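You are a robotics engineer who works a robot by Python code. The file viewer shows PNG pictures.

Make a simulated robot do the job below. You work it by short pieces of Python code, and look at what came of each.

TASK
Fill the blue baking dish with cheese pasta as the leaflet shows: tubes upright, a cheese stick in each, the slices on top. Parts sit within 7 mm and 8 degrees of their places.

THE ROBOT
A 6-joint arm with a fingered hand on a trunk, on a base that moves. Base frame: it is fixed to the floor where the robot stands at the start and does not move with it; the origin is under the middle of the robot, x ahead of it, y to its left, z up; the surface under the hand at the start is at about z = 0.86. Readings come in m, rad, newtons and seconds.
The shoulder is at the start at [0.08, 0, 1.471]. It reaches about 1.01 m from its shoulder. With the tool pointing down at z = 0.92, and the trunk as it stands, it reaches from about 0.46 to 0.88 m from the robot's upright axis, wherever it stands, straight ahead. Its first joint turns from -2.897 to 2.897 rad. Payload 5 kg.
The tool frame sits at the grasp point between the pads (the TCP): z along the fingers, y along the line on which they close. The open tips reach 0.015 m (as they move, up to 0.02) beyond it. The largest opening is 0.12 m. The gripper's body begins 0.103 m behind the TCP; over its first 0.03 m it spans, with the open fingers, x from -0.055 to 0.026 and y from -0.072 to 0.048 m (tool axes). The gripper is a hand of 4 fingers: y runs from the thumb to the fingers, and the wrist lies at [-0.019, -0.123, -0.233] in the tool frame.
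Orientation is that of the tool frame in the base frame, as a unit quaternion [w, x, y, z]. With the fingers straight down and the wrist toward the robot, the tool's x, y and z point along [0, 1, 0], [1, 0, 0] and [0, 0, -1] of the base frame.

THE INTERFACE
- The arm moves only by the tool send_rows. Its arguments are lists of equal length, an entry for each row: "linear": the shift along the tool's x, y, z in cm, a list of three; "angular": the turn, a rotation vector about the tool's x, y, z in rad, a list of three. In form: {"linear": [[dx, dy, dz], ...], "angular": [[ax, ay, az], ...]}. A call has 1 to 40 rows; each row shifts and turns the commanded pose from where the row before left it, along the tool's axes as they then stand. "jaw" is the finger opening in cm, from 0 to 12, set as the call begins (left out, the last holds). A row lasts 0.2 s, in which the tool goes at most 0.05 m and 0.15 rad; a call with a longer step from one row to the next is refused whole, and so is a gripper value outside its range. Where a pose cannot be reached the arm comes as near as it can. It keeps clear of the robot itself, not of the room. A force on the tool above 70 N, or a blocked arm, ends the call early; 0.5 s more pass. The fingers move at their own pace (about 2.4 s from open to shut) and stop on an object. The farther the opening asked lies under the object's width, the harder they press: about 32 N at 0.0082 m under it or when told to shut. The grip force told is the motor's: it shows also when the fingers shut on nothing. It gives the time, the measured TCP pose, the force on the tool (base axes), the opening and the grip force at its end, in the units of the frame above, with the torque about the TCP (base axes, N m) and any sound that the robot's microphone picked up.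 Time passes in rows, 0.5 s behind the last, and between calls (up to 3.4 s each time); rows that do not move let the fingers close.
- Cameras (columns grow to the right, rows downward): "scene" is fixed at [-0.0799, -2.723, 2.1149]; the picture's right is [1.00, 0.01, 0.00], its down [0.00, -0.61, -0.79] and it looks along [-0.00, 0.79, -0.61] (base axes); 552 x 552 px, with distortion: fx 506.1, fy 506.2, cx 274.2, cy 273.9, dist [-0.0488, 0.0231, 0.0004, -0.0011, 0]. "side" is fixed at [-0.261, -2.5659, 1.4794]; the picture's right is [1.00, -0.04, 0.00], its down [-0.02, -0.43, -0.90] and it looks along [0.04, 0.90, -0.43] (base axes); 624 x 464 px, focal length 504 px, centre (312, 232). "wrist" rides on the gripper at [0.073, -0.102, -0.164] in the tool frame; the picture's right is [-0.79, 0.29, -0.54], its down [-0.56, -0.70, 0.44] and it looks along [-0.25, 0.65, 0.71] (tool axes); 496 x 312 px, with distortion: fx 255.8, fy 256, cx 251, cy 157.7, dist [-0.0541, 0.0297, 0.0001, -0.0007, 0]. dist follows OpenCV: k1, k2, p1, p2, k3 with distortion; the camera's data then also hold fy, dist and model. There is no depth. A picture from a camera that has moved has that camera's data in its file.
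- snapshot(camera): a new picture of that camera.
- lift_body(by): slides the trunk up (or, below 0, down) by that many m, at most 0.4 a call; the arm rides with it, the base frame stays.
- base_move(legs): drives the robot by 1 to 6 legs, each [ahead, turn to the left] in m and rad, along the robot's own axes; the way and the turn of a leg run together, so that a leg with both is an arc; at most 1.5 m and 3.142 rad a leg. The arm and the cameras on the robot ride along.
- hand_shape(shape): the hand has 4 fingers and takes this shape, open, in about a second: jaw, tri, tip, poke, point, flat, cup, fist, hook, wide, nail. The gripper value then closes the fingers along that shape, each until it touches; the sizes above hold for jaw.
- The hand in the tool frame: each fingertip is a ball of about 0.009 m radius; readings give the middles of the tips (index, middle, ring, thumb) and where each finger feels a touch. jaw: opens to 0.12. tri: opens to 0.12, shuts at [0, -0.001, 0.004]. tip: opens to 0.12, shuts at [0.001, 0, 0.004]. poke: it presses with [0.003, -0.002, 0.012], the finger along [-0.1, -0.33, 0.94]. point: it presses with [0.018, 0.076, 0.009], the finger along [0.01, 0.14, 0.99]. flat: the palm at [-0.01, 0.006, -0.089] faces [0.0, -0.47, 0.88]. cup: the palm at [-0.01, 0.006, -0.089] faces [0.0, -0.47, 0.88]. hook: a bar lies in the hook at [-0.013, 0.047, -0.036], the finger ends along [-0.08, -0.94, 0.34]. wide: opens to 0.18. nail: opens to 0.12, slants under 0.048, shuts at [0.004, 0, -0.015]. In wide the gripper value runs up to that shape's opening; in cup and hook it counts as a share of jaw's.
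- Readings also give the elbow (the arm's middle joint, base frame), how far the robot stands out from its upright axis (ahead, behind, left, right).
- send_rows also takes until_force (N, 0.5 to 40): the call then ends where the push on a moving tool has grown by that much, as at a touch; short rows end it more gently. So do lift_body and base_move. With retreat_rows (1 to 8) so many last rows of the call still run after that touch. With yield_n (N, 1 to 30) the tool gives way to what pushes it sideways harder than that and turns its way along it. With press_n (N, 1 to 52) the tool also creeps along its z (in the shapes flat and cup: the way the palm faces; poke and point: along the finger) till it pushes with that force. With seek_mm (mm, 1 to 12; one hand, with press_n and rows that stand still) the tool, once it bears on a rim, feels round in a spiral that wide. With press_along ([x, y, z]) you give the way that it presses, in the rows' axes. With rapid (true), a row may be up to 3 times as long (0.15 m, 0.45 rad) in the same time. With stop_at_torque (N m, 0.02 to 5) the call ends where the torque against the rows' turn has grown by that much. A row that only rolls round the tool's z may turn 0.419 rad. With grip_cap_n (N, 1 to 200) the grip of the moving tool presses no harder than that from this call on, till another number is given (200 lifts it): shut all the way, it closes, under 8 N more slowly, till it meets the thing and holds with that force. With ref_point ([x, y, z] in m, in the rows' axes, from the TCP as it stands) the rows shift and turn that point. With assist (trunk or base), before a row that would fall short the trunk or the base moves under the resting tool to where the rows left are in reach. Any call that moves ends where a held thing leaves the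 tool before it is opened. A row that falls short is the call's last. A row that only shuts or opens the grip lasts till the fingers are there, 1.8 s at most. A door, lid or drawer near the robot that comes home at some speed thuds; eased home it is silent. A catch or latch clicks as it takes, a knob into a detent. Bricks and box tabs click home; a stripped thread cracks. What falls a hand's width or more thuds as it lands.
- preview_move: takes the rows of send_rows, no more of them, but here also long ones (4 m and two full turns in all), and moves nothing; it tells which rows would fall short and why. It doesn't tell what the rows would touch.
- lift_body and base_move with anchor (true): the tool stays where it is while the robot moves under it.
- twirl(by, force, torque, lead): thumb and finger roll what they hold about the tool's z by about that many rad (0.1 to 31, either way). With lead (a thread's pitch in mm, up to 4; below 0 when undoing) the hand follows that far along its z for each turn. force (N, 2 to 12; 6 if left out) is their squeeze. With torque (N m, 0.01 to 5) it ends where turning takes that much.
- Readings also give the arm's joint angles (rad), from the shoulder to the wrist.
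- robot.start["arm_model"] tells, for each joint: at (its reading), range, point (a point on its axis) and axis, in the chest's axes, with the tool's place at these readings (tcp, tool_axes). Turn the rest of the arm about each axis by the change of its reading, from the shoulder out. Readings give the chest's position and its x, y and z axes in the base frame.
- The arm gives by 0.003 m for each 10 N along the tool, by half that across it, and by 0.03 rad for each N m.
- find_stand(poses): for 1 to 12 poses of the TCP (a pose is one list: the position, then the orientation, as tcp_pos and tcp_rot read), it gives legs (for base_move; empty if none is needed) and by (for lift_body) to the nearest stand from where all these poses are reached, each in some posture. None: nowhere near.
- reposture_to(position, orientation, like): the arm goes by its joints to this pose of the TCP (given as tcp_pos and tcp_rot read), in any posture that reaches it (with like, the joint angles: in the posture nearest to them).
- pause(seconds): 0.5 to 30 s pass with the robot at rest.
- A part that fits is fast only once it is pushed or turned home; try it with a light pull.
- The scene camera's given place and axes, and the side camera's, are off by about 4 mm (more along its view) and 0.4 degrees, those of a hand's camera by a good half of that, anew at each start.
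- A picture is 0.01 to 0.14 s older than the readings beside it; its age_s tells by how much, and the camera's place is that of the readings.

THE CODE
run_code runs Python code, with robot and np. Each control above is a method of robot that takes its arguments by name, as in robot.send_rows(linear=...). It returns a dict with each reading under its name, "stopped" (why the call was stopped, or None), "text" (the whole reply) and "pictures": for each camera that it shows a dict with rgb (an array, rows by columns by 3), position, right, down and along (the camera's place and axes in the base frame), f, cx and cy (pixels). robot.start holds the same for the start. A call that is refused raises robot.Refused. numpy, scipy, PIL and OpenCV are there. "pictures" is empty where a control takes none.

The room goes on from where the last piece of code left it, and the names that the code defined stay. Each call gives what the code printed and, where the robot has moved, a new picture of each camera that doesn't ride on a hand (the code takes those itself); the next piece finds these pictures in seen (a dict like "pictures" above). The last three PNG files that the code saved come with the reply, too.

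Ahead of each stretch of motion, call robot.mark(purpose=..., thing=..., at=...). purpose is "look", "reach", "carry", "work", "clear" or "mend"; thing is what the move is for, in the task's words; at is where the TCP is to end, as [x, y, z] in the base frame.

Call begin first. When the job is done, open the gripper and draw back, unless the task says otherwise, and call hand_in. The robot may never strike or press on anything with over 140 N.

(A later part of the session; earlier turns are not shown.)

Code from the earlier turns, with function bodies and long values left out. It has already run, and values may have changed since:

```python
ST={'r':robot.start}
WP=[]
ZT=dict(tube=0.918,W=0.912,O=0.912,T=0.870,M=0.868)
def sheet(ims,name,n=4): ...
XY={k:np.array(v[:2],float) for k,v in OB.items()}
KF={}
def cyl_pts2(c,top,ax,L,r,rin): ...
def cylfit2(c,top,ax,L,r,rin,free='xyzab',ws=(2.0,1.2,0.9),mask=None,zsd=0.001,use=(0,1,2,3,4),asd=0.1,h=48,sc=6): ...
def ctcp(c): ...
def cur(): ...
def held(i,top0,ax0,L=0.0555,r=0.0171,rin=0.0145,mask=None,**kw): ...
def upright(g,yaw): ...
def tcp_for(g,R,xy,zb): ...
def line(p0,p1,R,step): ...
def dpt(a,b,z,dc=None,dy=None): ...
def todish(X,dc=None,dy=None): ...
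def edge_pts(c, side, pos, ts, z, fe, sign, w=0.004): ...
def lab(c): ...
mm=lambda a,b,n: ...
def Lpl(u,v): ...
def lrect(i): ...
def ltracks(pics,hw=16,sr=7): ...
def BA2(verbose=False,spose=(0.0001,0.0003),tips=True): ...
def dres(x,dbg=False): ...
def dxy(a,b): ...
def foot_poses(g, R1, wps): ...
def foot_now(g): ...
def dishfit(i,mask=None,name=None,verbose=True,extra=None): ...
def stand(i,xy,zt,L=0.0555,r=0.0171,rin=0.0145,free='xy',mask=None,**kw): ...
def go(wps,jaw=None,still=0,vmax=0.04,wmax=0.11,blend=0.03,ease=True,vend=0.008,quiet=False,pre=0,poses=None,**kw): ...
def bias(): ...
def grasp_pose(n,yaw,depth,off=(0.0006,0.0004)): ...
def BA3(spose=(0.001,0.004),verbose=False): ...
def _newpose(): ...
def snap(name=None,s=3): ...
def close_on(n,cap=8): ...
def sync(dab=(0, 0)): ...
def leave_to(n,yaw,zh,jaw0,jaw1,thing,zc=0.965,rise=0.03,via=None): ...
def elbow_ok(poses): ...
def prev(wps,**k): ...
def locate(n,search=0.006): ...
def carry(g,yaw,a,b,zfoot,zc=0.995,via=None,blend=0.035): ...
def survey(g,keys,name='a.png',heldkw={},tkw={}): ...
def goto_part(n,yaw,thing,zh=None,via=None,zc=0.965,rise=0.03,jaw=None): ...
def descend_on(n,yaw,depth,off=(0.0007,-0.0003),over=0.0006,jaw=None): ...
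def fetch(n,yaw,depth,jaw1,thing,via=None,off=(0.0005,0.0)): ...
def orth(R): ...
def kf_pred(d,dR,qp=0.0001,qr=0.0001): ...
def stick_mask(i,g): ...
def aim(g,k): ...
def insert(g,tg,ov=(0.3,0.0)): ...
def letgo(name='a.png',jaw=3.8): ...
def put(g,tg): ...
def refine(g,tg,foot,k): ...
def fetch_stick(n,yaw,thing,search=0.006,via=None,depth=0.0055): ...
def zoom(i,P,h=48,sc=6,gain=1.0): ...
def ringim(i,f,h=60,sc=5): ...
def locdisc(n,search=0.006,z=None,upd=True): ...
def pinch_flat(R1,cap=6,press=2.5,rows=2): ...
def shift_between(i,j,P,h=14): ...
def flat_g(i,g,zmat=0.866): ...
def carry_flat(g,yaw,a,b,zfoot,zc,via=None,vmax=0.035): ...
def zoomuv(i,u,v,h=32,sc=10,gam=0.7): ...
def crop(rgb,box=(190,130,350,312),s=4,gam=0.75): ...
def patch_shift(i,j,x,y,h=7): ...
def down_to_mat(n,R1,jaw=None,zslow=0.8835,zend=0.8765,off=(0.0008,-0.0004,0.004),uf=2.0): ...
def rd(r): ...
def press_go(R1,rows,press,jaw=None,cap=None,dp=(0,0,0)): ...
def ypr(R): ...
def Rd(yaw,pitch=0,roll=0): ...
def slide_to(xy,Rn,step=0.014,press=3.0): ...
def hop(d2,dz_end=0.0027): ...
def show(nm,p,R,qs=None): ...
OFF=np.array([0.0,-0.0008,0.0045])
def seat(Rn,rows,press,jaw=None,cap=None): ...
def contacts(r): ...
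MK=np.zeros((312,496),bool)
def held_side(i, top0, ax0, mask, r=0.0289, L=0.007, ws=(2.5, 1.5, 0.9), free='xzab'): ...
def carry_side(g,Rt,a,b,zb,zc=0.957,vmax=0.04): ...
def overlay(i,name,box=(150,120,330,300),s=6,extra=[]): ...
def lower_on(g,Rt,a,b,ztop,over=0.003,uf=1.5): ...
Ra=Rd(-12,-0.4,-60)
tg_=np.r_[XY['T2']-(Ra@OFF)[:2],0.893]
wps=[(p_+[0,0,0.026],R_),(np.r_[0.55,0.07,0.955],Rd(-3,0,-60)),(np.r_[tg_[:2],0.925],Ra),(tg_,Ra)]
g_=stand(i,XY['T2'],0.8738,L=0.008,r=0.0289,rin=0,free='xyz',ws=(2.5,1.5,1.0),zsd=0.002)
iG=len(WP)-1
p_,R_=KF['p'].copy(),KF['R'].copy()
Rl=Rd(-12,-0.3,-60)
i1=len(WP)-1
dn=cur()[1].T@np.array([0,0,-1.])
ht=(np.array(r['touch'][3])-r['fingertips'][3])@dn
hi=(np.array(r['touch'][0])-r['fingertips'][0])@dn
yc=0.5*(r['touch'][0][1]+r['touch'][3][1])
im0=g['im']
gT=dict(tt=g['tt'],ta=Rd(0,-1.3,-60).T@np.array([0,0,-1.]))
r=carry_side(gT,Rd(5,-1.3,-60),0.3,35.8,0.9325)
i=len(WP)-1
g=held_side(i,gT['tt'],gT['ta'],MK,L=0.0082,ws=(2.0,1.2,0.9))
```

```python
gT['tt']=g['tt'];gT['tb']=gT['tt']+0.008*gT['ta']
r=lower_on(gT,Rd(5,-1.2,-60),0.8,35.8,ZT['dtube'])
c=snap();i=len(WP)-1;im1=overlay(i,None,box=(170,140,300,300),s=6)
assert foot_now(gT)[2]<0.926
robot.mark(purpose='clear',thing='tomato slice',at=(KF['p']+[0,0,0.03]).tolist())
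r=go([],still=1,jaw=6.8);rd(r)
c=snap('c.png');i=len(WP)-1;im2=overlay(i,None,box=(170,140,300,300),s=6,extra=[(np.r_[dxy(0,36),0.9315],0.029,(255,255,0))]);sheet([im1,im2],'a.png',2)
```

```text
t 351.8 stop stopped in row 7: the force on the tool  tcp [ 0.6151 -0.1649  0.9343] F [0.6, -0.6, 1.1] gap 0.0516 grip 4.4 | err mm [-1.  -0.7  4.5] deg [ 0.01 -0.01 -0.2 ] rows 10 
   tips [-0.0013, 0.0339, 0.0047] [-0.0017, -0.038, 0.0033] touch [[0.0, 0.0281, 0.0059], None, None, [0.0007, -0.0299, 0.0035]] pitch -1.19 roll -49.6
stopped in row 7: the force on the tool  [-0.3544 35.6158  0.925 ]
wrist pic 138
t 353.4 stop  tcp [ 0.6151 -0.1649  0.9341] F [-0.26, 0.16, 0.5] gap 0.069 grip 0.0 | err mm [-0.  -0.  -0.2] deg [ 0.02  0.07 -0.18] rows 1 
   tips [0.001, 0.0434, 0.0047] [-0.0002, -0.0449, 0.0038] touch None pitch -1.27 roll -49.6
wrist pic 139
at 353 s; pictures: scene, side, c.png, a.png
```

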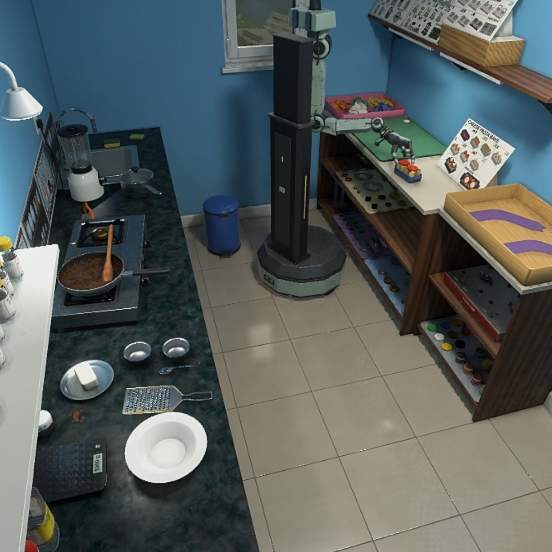

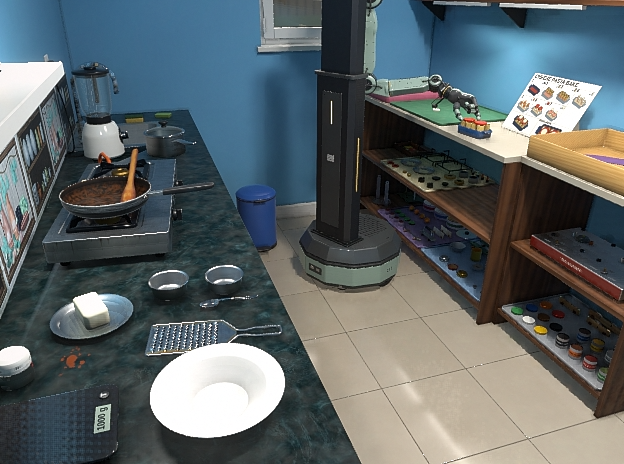

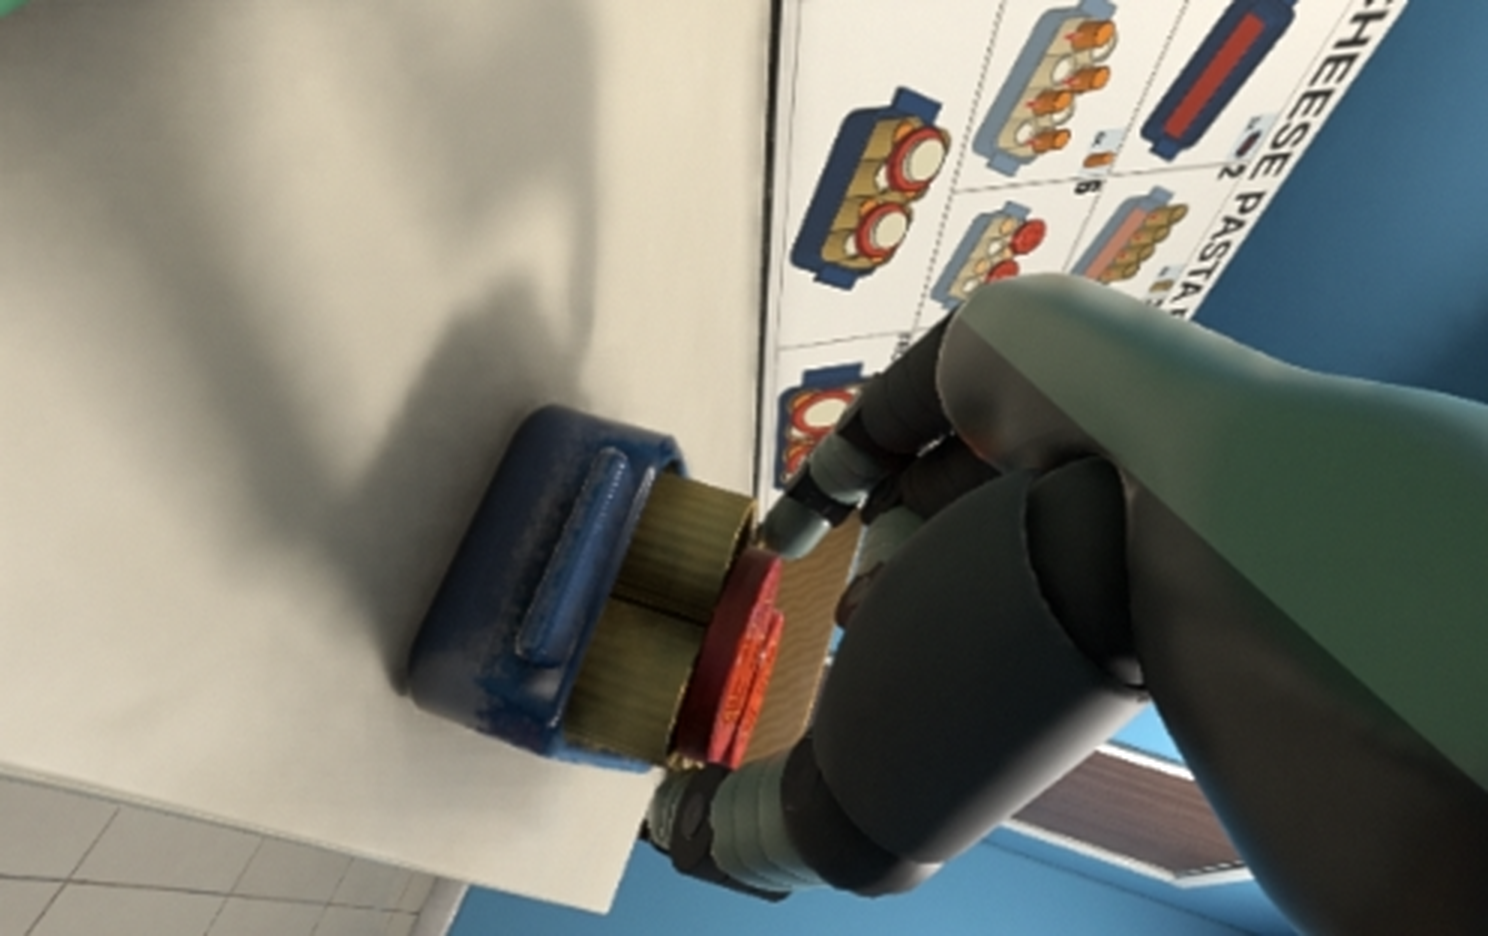

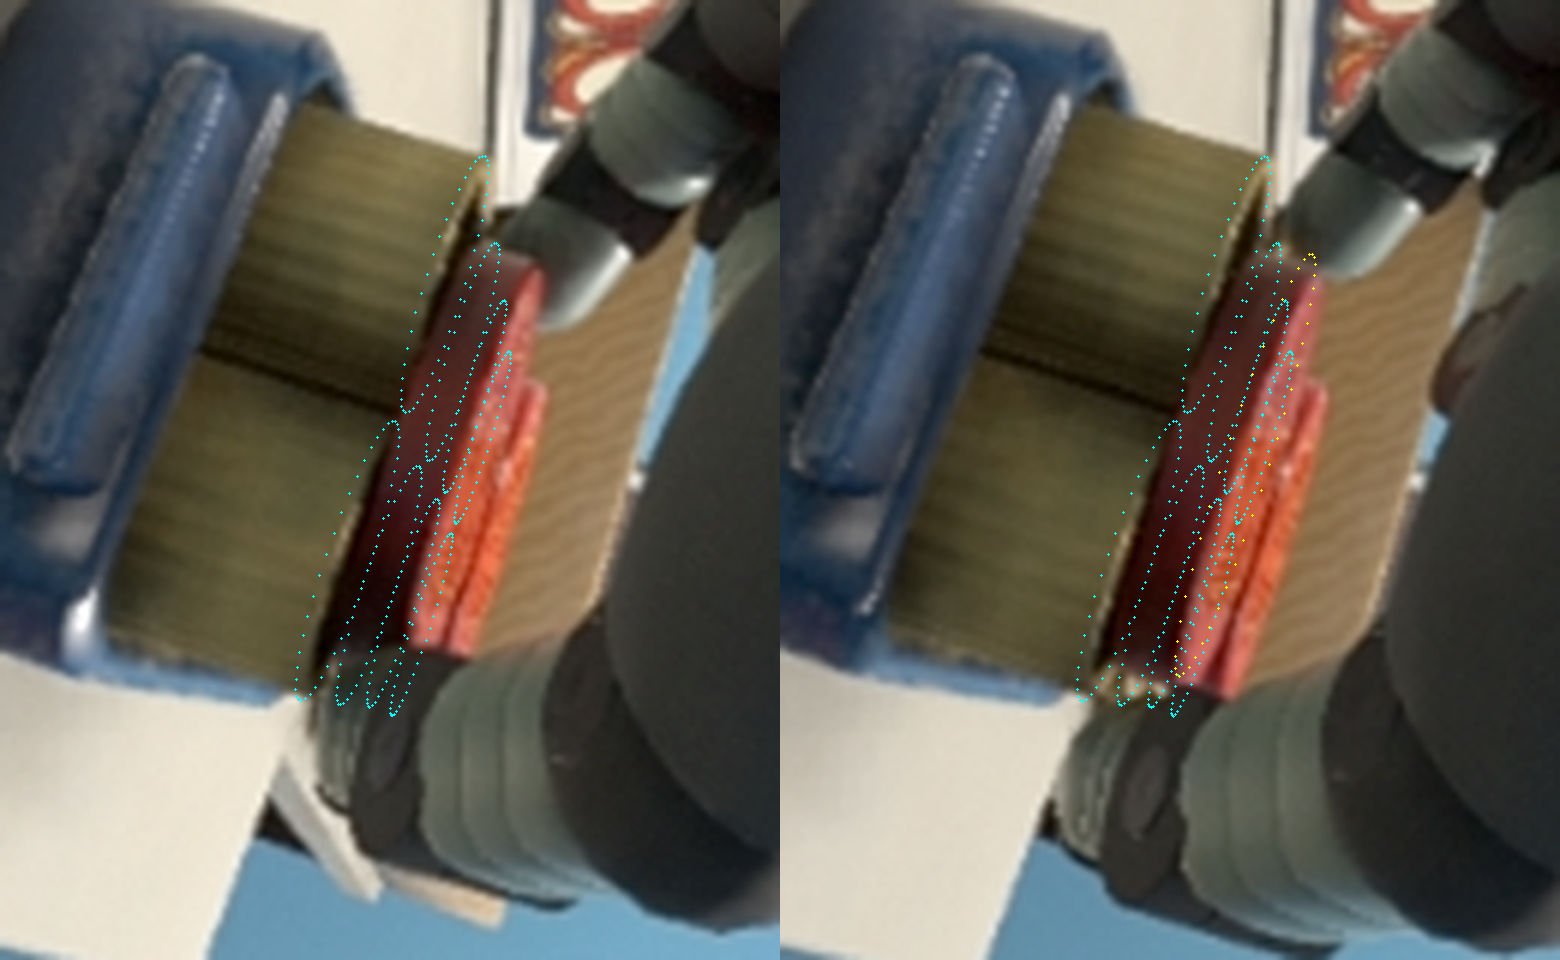

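```python
ST['thing']='white cheese slice';ZT['M']=0.8738
p_,R_=KF['p'].copy(),KF['R'].copy()
Ra=Rd(15,-0.4,-60);tg_=np.r_[XY['M2']-(Ra@OFF)[:2],0.895]
wps=[(p_+[0,0,0.026],R_),(np.r_[0.605,0.08,0.955],Rd(10,0,-60)),(np.r_[tg_[:2],0.925],Ra),(tg_,Ra)]
assert prev(wps,blend=0.02)
robot.mark(purpose='reach',thing='white cheese slice',at=[*tg_[:2],0.876])
r=go(wps,blend=0.02,still=1);assert not r['stopped'] and 'out of reach' not in r['text']
c=snap('c.png');i=len(WP)-1
g_=stand(i,XY['M2'],0.8738,L=0.008,r=0.02,rin=0,free='xyz',ws=(2.5,1.5,1.0),zsd=0.002);print(g_['top'],g_['n'],g_['rms'],XY['M2']);sheet([g_['im']],'a.png',1)
assert np.linalg.norm(g_['top'][:2]-XY['M2'])<0.005
r=down_to_mat('M2',Ra,jaw=5.3,zslow=0.881,zend=0.8735,off=OFF,uf=2.0);contacts(r);print(r['wrist_torque'])
c=snap('c.png')
```

```text
preview 18 every row is in reach elbow 0.067 ik 0.0
t 357.4 stop  tcp [0.5927 0.3444 0.8947] F [0.6, 0.3, 0.1] gap 0.0688 grip 0.0 | err mm [-1.5  1.4 -0.3] deg [-0.03  0.03 -0.29] rows 19 
wrist pic 140
[0.5935 0.3407 0.8742] [14, 15, 20, 24, 18] 0.2764028358819042 [0.5944 0.339 ]
t 359.8 stop stopped in row 9: the force on the tool  tcp [0.5956 0.3432 0.8772] F [-0.8, 0.0, 0.4] gap 0.053 grip 0.2 | err mm [1.4 0.2 3.1] deg [-0.03 -0.04 -0.23] rows 9 
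stopped in row 9: the force on tips [-0.0003, 0.0346, 0.0051] [-0.0005, -0.036, 0.0041] touch [[0.0048, 0.0372, 0.0132], None, None, None]
   contact below centre mm 8.5 along y 2.6 centre z 0.8747
[-0.02, -0.01, -0.02]
wrist pic 141
at 360 s; pictures: scene, side, a.png, c.png
```

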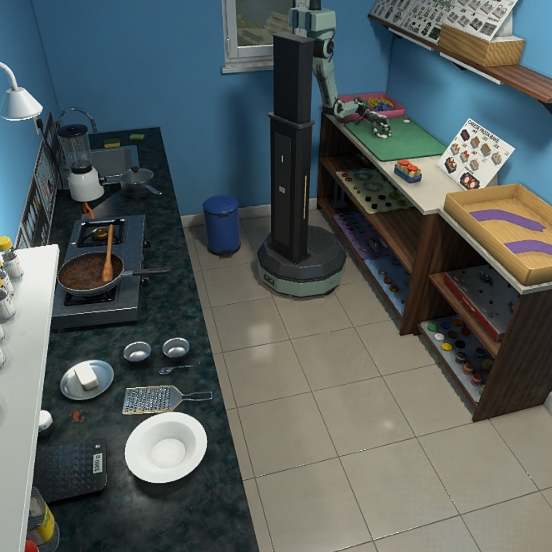

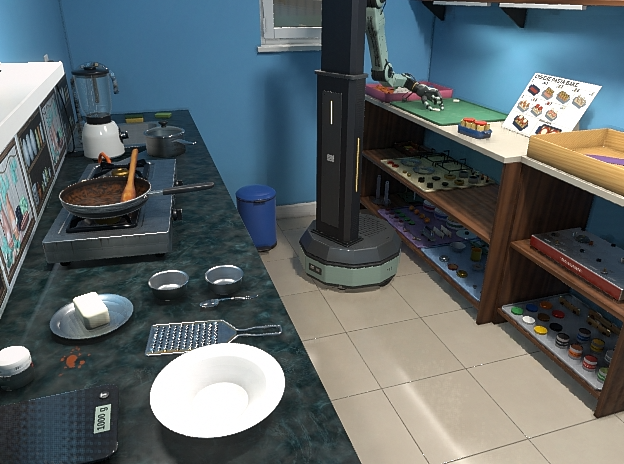

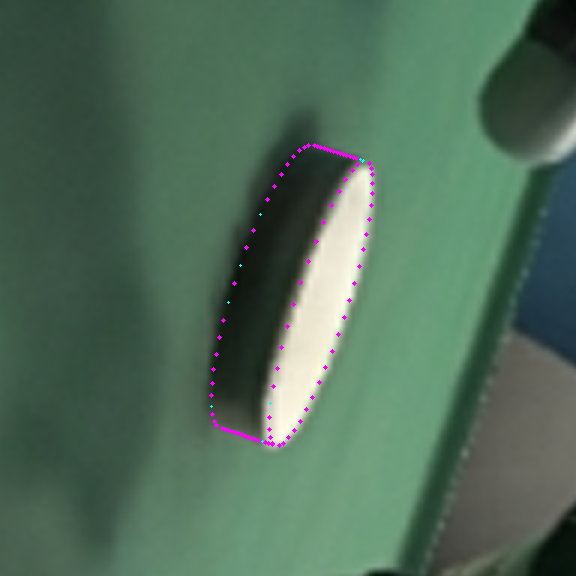

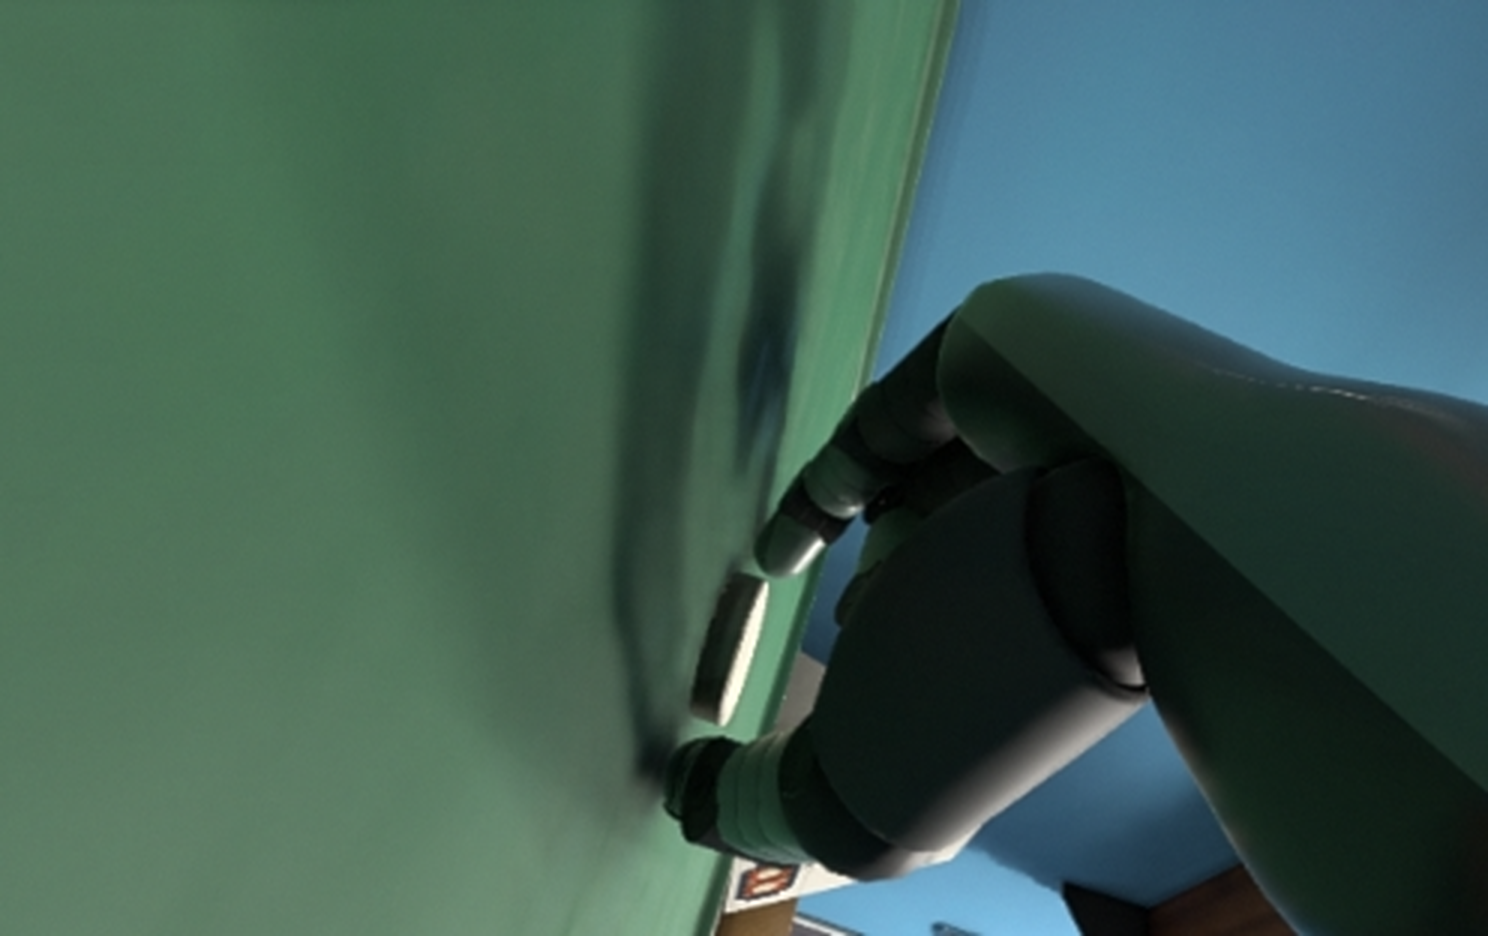

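```python
def pinch_and_lift(yaw,at):
    r=seat(Rd(yaw,0.9,-60),7,7,jaw=0,cap=4.5);contacts(r);snap()
    assert r['grip_force']>3.3 and r.get('touch') and r['touch'][0] and r['touch'][3]
    robot.mark(purpose='carry',thing=ST['thing'],at=at)
    p_=KF['p'].copy();Rl=Rd(yaw,-0.3,-60)
    r=go(None,poses=[(p_+[0,0,0.004],Rl),(p_+[0,0,0.009],Rl),(p_+[0,0,0.013],Rl)]);rd(r);contacts(r);snap('c.png');assert not r['stopped'];return r
r=pinch_and_lift(15,[*dxy(0,-36),0.942]);i1=len(WP)-1
MW=np.zeros((312,496),bool);MW[236:,:]=True;MW[:,260:]=True
yc=0.5*(r['touch'][0][1]+r['touch'][3][1])
g=held_side(i1,[0.0005,yc,0.0040],Rd(0,-1.5,-60).T@np.array([0,0,-1.]),MW,r=0.02,L=0.0082,ws=(1.8,1.2,0.9));sheet([g['im'],zoomuv(i1,248,217,h=48,sc=6)],'a.png',2)
```

```text
t 361.7 stop  tcp [0.5963 0.3431 0.8765] F [1.15, 0.41, 7.42] gap 0.0288 grip 4.2 | err mm [ 0.7 -0.1 -0.7] deg [ 0.21 -0.19 -0.29] rows 7 
   tips [-0.0006, 0.026, 0.0063] [-0.0022, -0.0264, 0.0043] touch [[0.0017, 0.0244, 0.0115], None, None, [0.0016, -0.022, 0.0063]] pitch 1.14 roll -49.53
   thumb N 1.9 index N 5.5 torque [-0.05, -0.16, 0.05]
   contact below centre mm 4.6 along y -1.6 centre z 0.8744
   contact below centre mm 4.2 along y 4.4 centre z 0.8757
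wrist pic 142
t 362.8 stop  tcp [0.5947 0.3411 0.887 ] F [0.3, 0.7, -0.1] gap 0.0276 grip 3.4 | err mm [-0.9 -2.1 -1.4] deg [ 0.01  0.03 -0.17] rows 3 
   tips [0.0012, 0.0263, 0.0064] [-0.0008, -0.0279, 0.0045] touch [[0.0012, 0.019, 0.0051], None, None, [0.0009, -0.0196, 0.0049]] pitch -0.32 roll -49.61
   contact below centre mm -0.7 along y -7.3 centre z 0.8826
   contact below centre mm 1.7 along y 8.3 centre z 0.8856
wrist pic 143
143 left,back,up mm [-2.5  0.3 -2.5] axis deg [-0.5 -1.3] [15, 0, 23, 19, 15] 0.13 tool [ 0.9 -0.3  3.4]
at 363 s; pictures: scene, side, c.png, a.png
```

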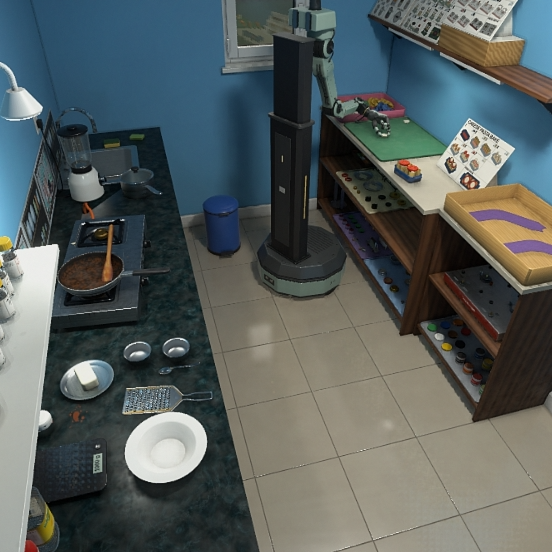

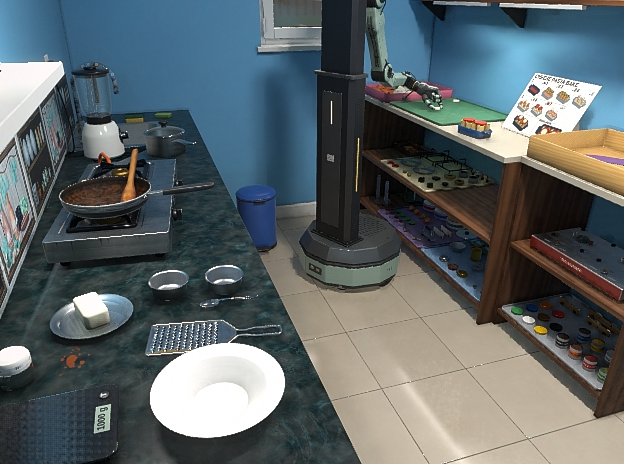

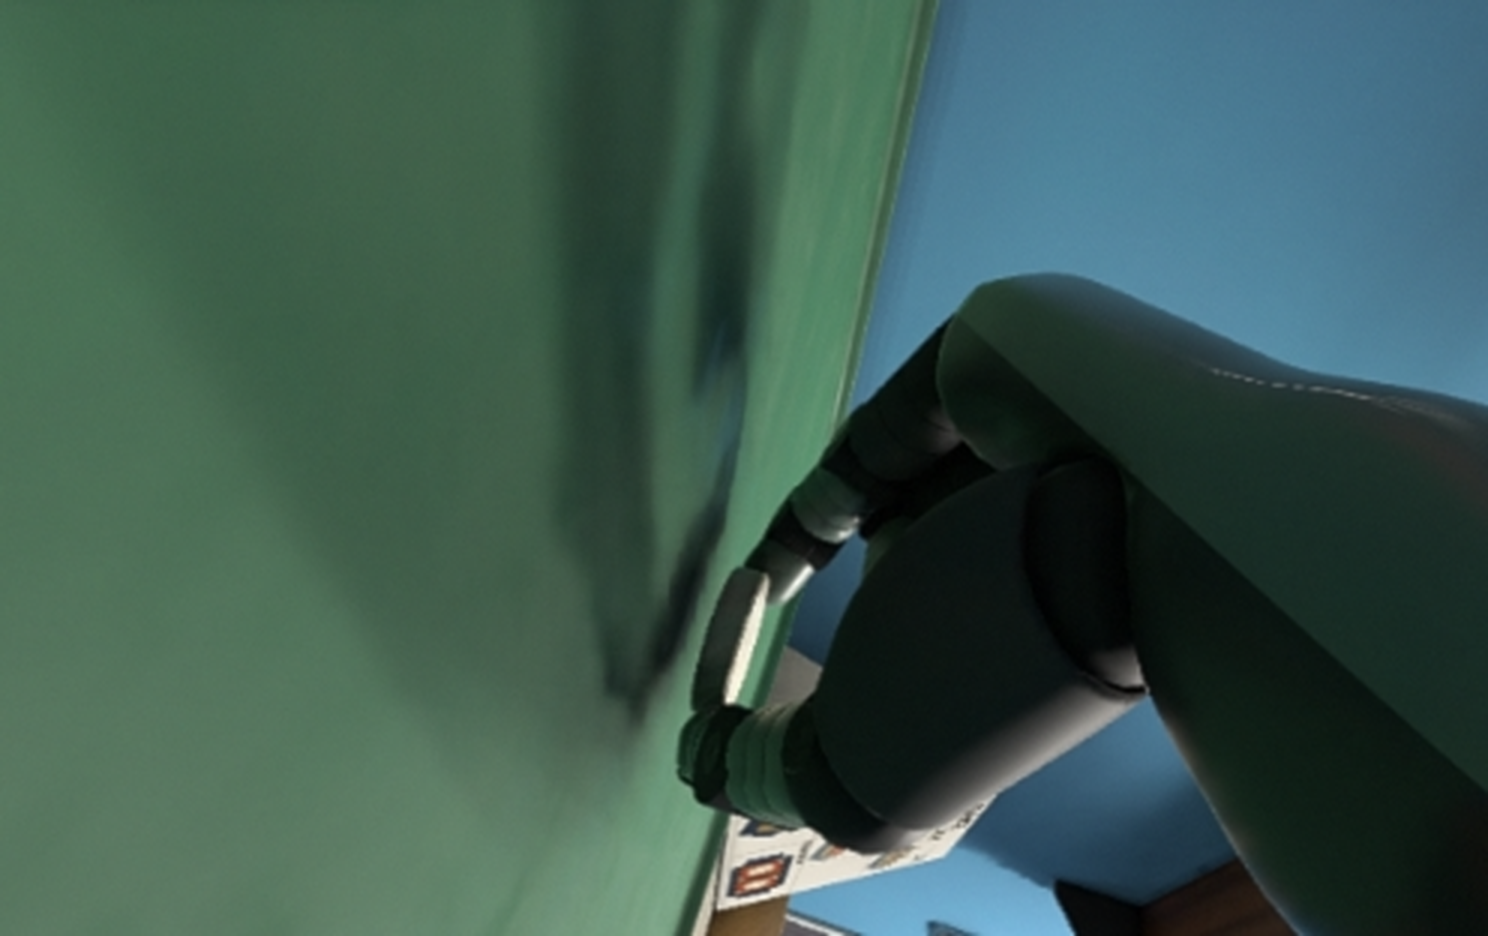

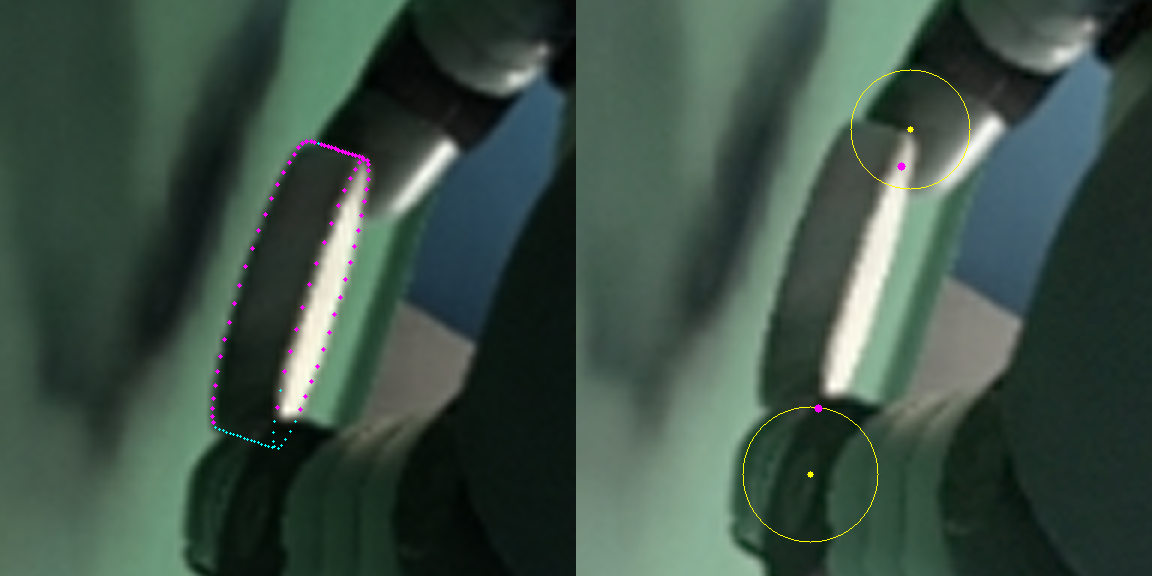

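```python
gM=dict(tt=g['tt'],ta=Rd(0,-1.0,-60).T@np.array([0,0,-1.]));gM['tb']=gM['tt']+0.008*gM['ta']
r=carry_side(gM,Rd(8,-1.0,-60),0.0,-35.8,0.9405,zc=0.966)
c=snap('c.png');i=len(WP)-1;g=held_side(i,gM['tt'],gM['ta'],MW,r=0.02,L=0.0082,ws=(1.8,1.2,0.9));print(foot_now(gM))
ex=[(np.r_[dxy(0,b),0.9318],0.029,(255,255,0)) for b in (36,-36)]
overlay(i,'b.png',box=(170,110,320,280),extra=ex);sheet([g['im']],'a.png',1)
```

```text
preview 19 every row is in reach elbow 0.076 ik 0.0
t 366.9 stop  tcp [ 0.6435 -0.2311  0.9513] F [0.9, 0.6, -0.3] gap 0.0276 grip 3.3 | err mm [-0.9  0.2  0.3] deg [ 0.16 -0.01 -0.14] rows 20 
   tips [0.0007, 0.0254, 0.0057] [-0.0008, -0.0279, 0.0045] touch [[0.0025, 0.0191, 0.005], None, None, [0.0018, -0.0197, 0.005]] pitch -0.97 roll -49.53
   contact below centre mm 1.1 along y -6.3 centre z 0.9474
   contact below centre mm 2.6 along y 8.2 centre z 0.9502
None
wrist pic 144
144 left,back,up mm [-2.2  0.3 -2.9] axis deg [ 0.  -1.2] [16, 0, 22, 20, 15] 0.19 tool [ 1.4 -0.3  3.4]
[ -0.7465 -35.1907   0.9408]
at 367 s; pictures: scene, side, c.png, b.png, a.png
```

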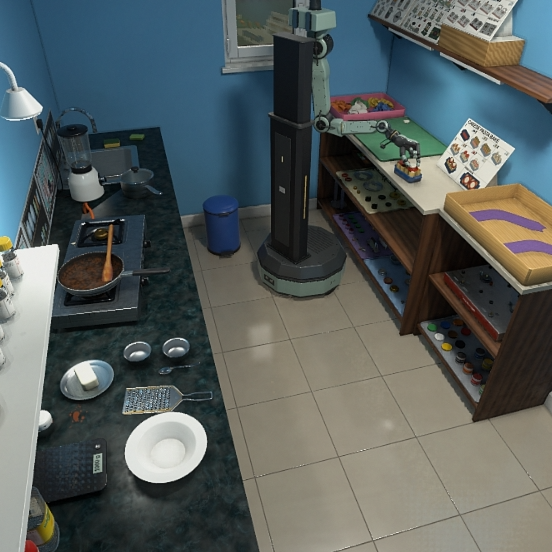

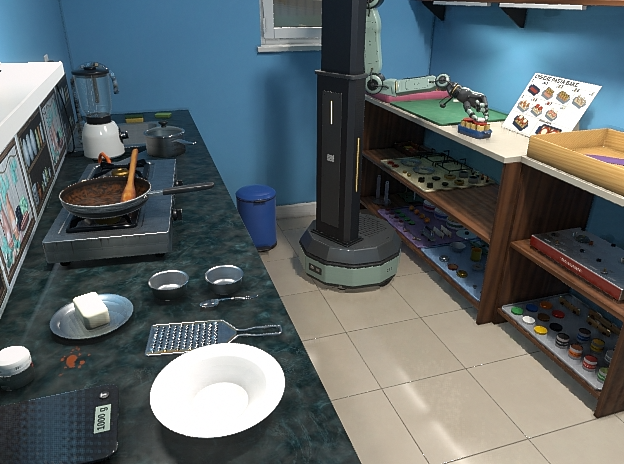

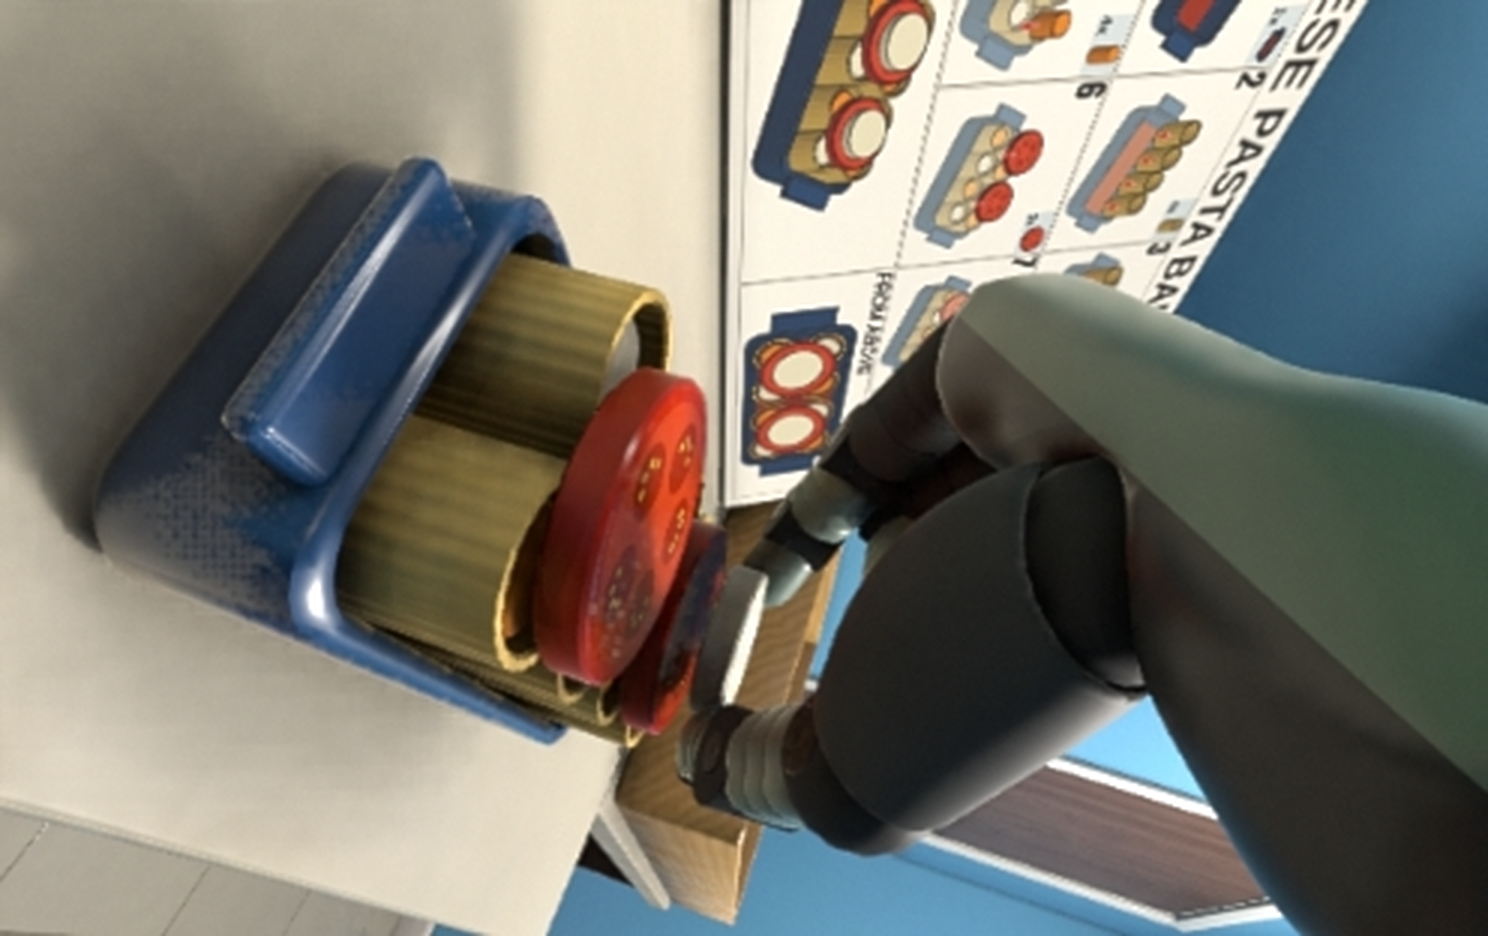

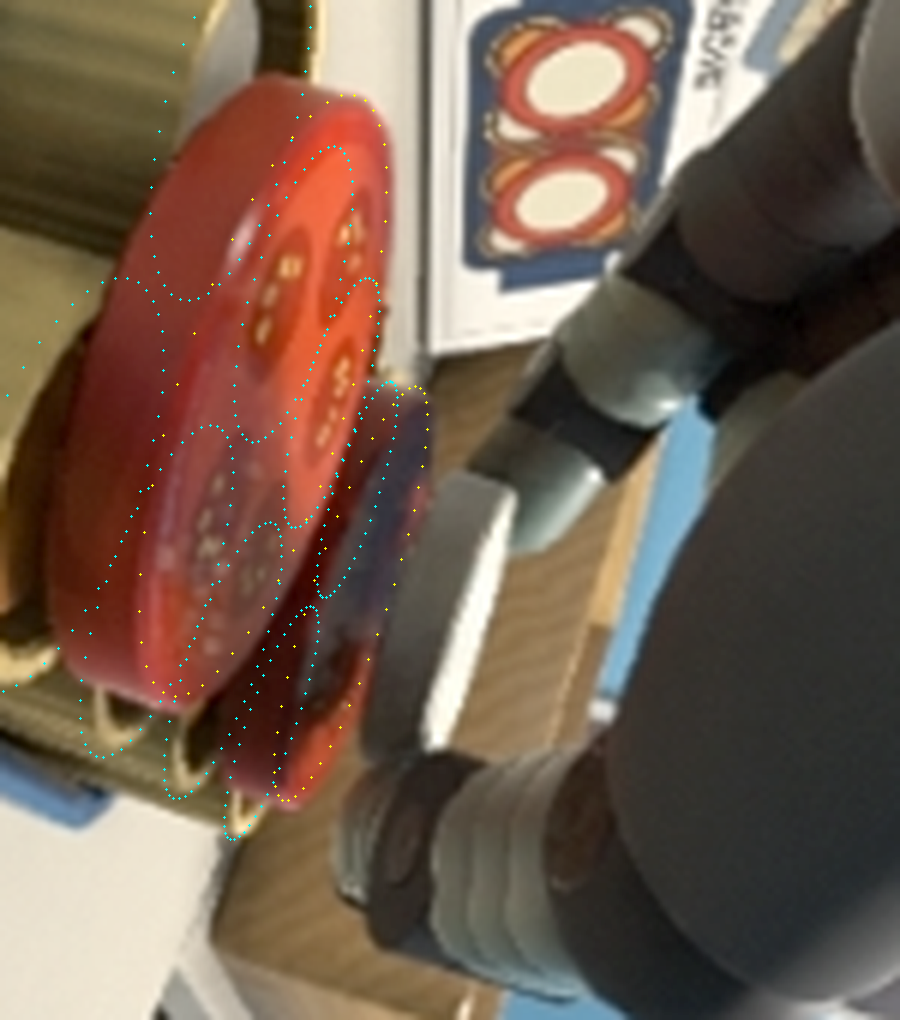

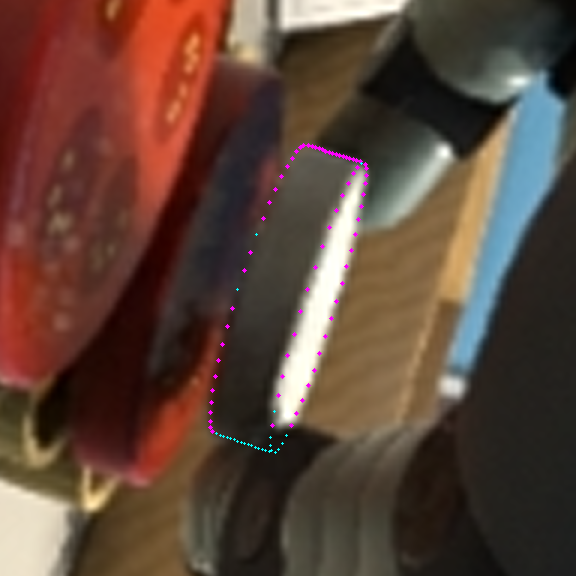

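```python
gM['tt']=g['tt'];gM['tb']=gM['tt']+0.008*gM['ta']
r=lower_on(gM,Rd(8,-1.0,-60),0.3,-35.8,0.9322,over=0.002,uf=1.5)
c=snap();i=len(WP)-1;im1=overlay(i,None,box=(170,110,300,280),s=6,extra=ex)
assert foot_now(gM)[2]<0.9345
robot.mark(purpose='clear',thing='white cheese slice',at=(KF['p']+[0,0,0.03]).tolist())
r=go([],still=1,jaw=5.2);rd(r)
c=snap('c.png');i=len(WP)-1;im2=overlay(i,None,box=(170,110,300,280),s=6,extra=ex+[(np.r_[dxy(0,-36),0.9402],0.02,(255,0,255))]);sheet([im1,im2],'a.png',2)
```

```text
t 368.3 stop stopped in row 5: the force on the tool  tcp [ 0.6444 -0.2317  0.9446] F [-0.4, -0.3, 1.1] gap 0.0274 grip 3.5 | err mm [-0.4 -0.3  3.5] deg [ 0.08 -0.02 -0.01] rows 8 
   tips [0.0007, 0.0254, 0.0057] [-0.0008, -0.0279, 0.0045] touch [[0.0022, 0.0196, 0.0062], None, None, [0.0024, -0.0198, 0.0052]] pitch -0.97 roll -49.57
stopped in row 5: the force on the tool  [ -0.1804 -35.8921   0.9337]
wrist pic 145
t 369.9 stop  tcp [ 0.6444 -0.2318  0.9443] F [0.03, 0.03, 0.42] gap 0.054 grip 0.0 | err mm [ 0.1 -0.1 -0.3] deg [ 0.09  0.04 -0.01] rows 1 
   tips [-0.0006, 0.0351, 0.0038] [0.0005, -0.0374, 0.0043] touch None pitch -1.03 roll -49.56
wrist pic 146
at 370 s; pictures: scene, side, c.png, a.png
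```

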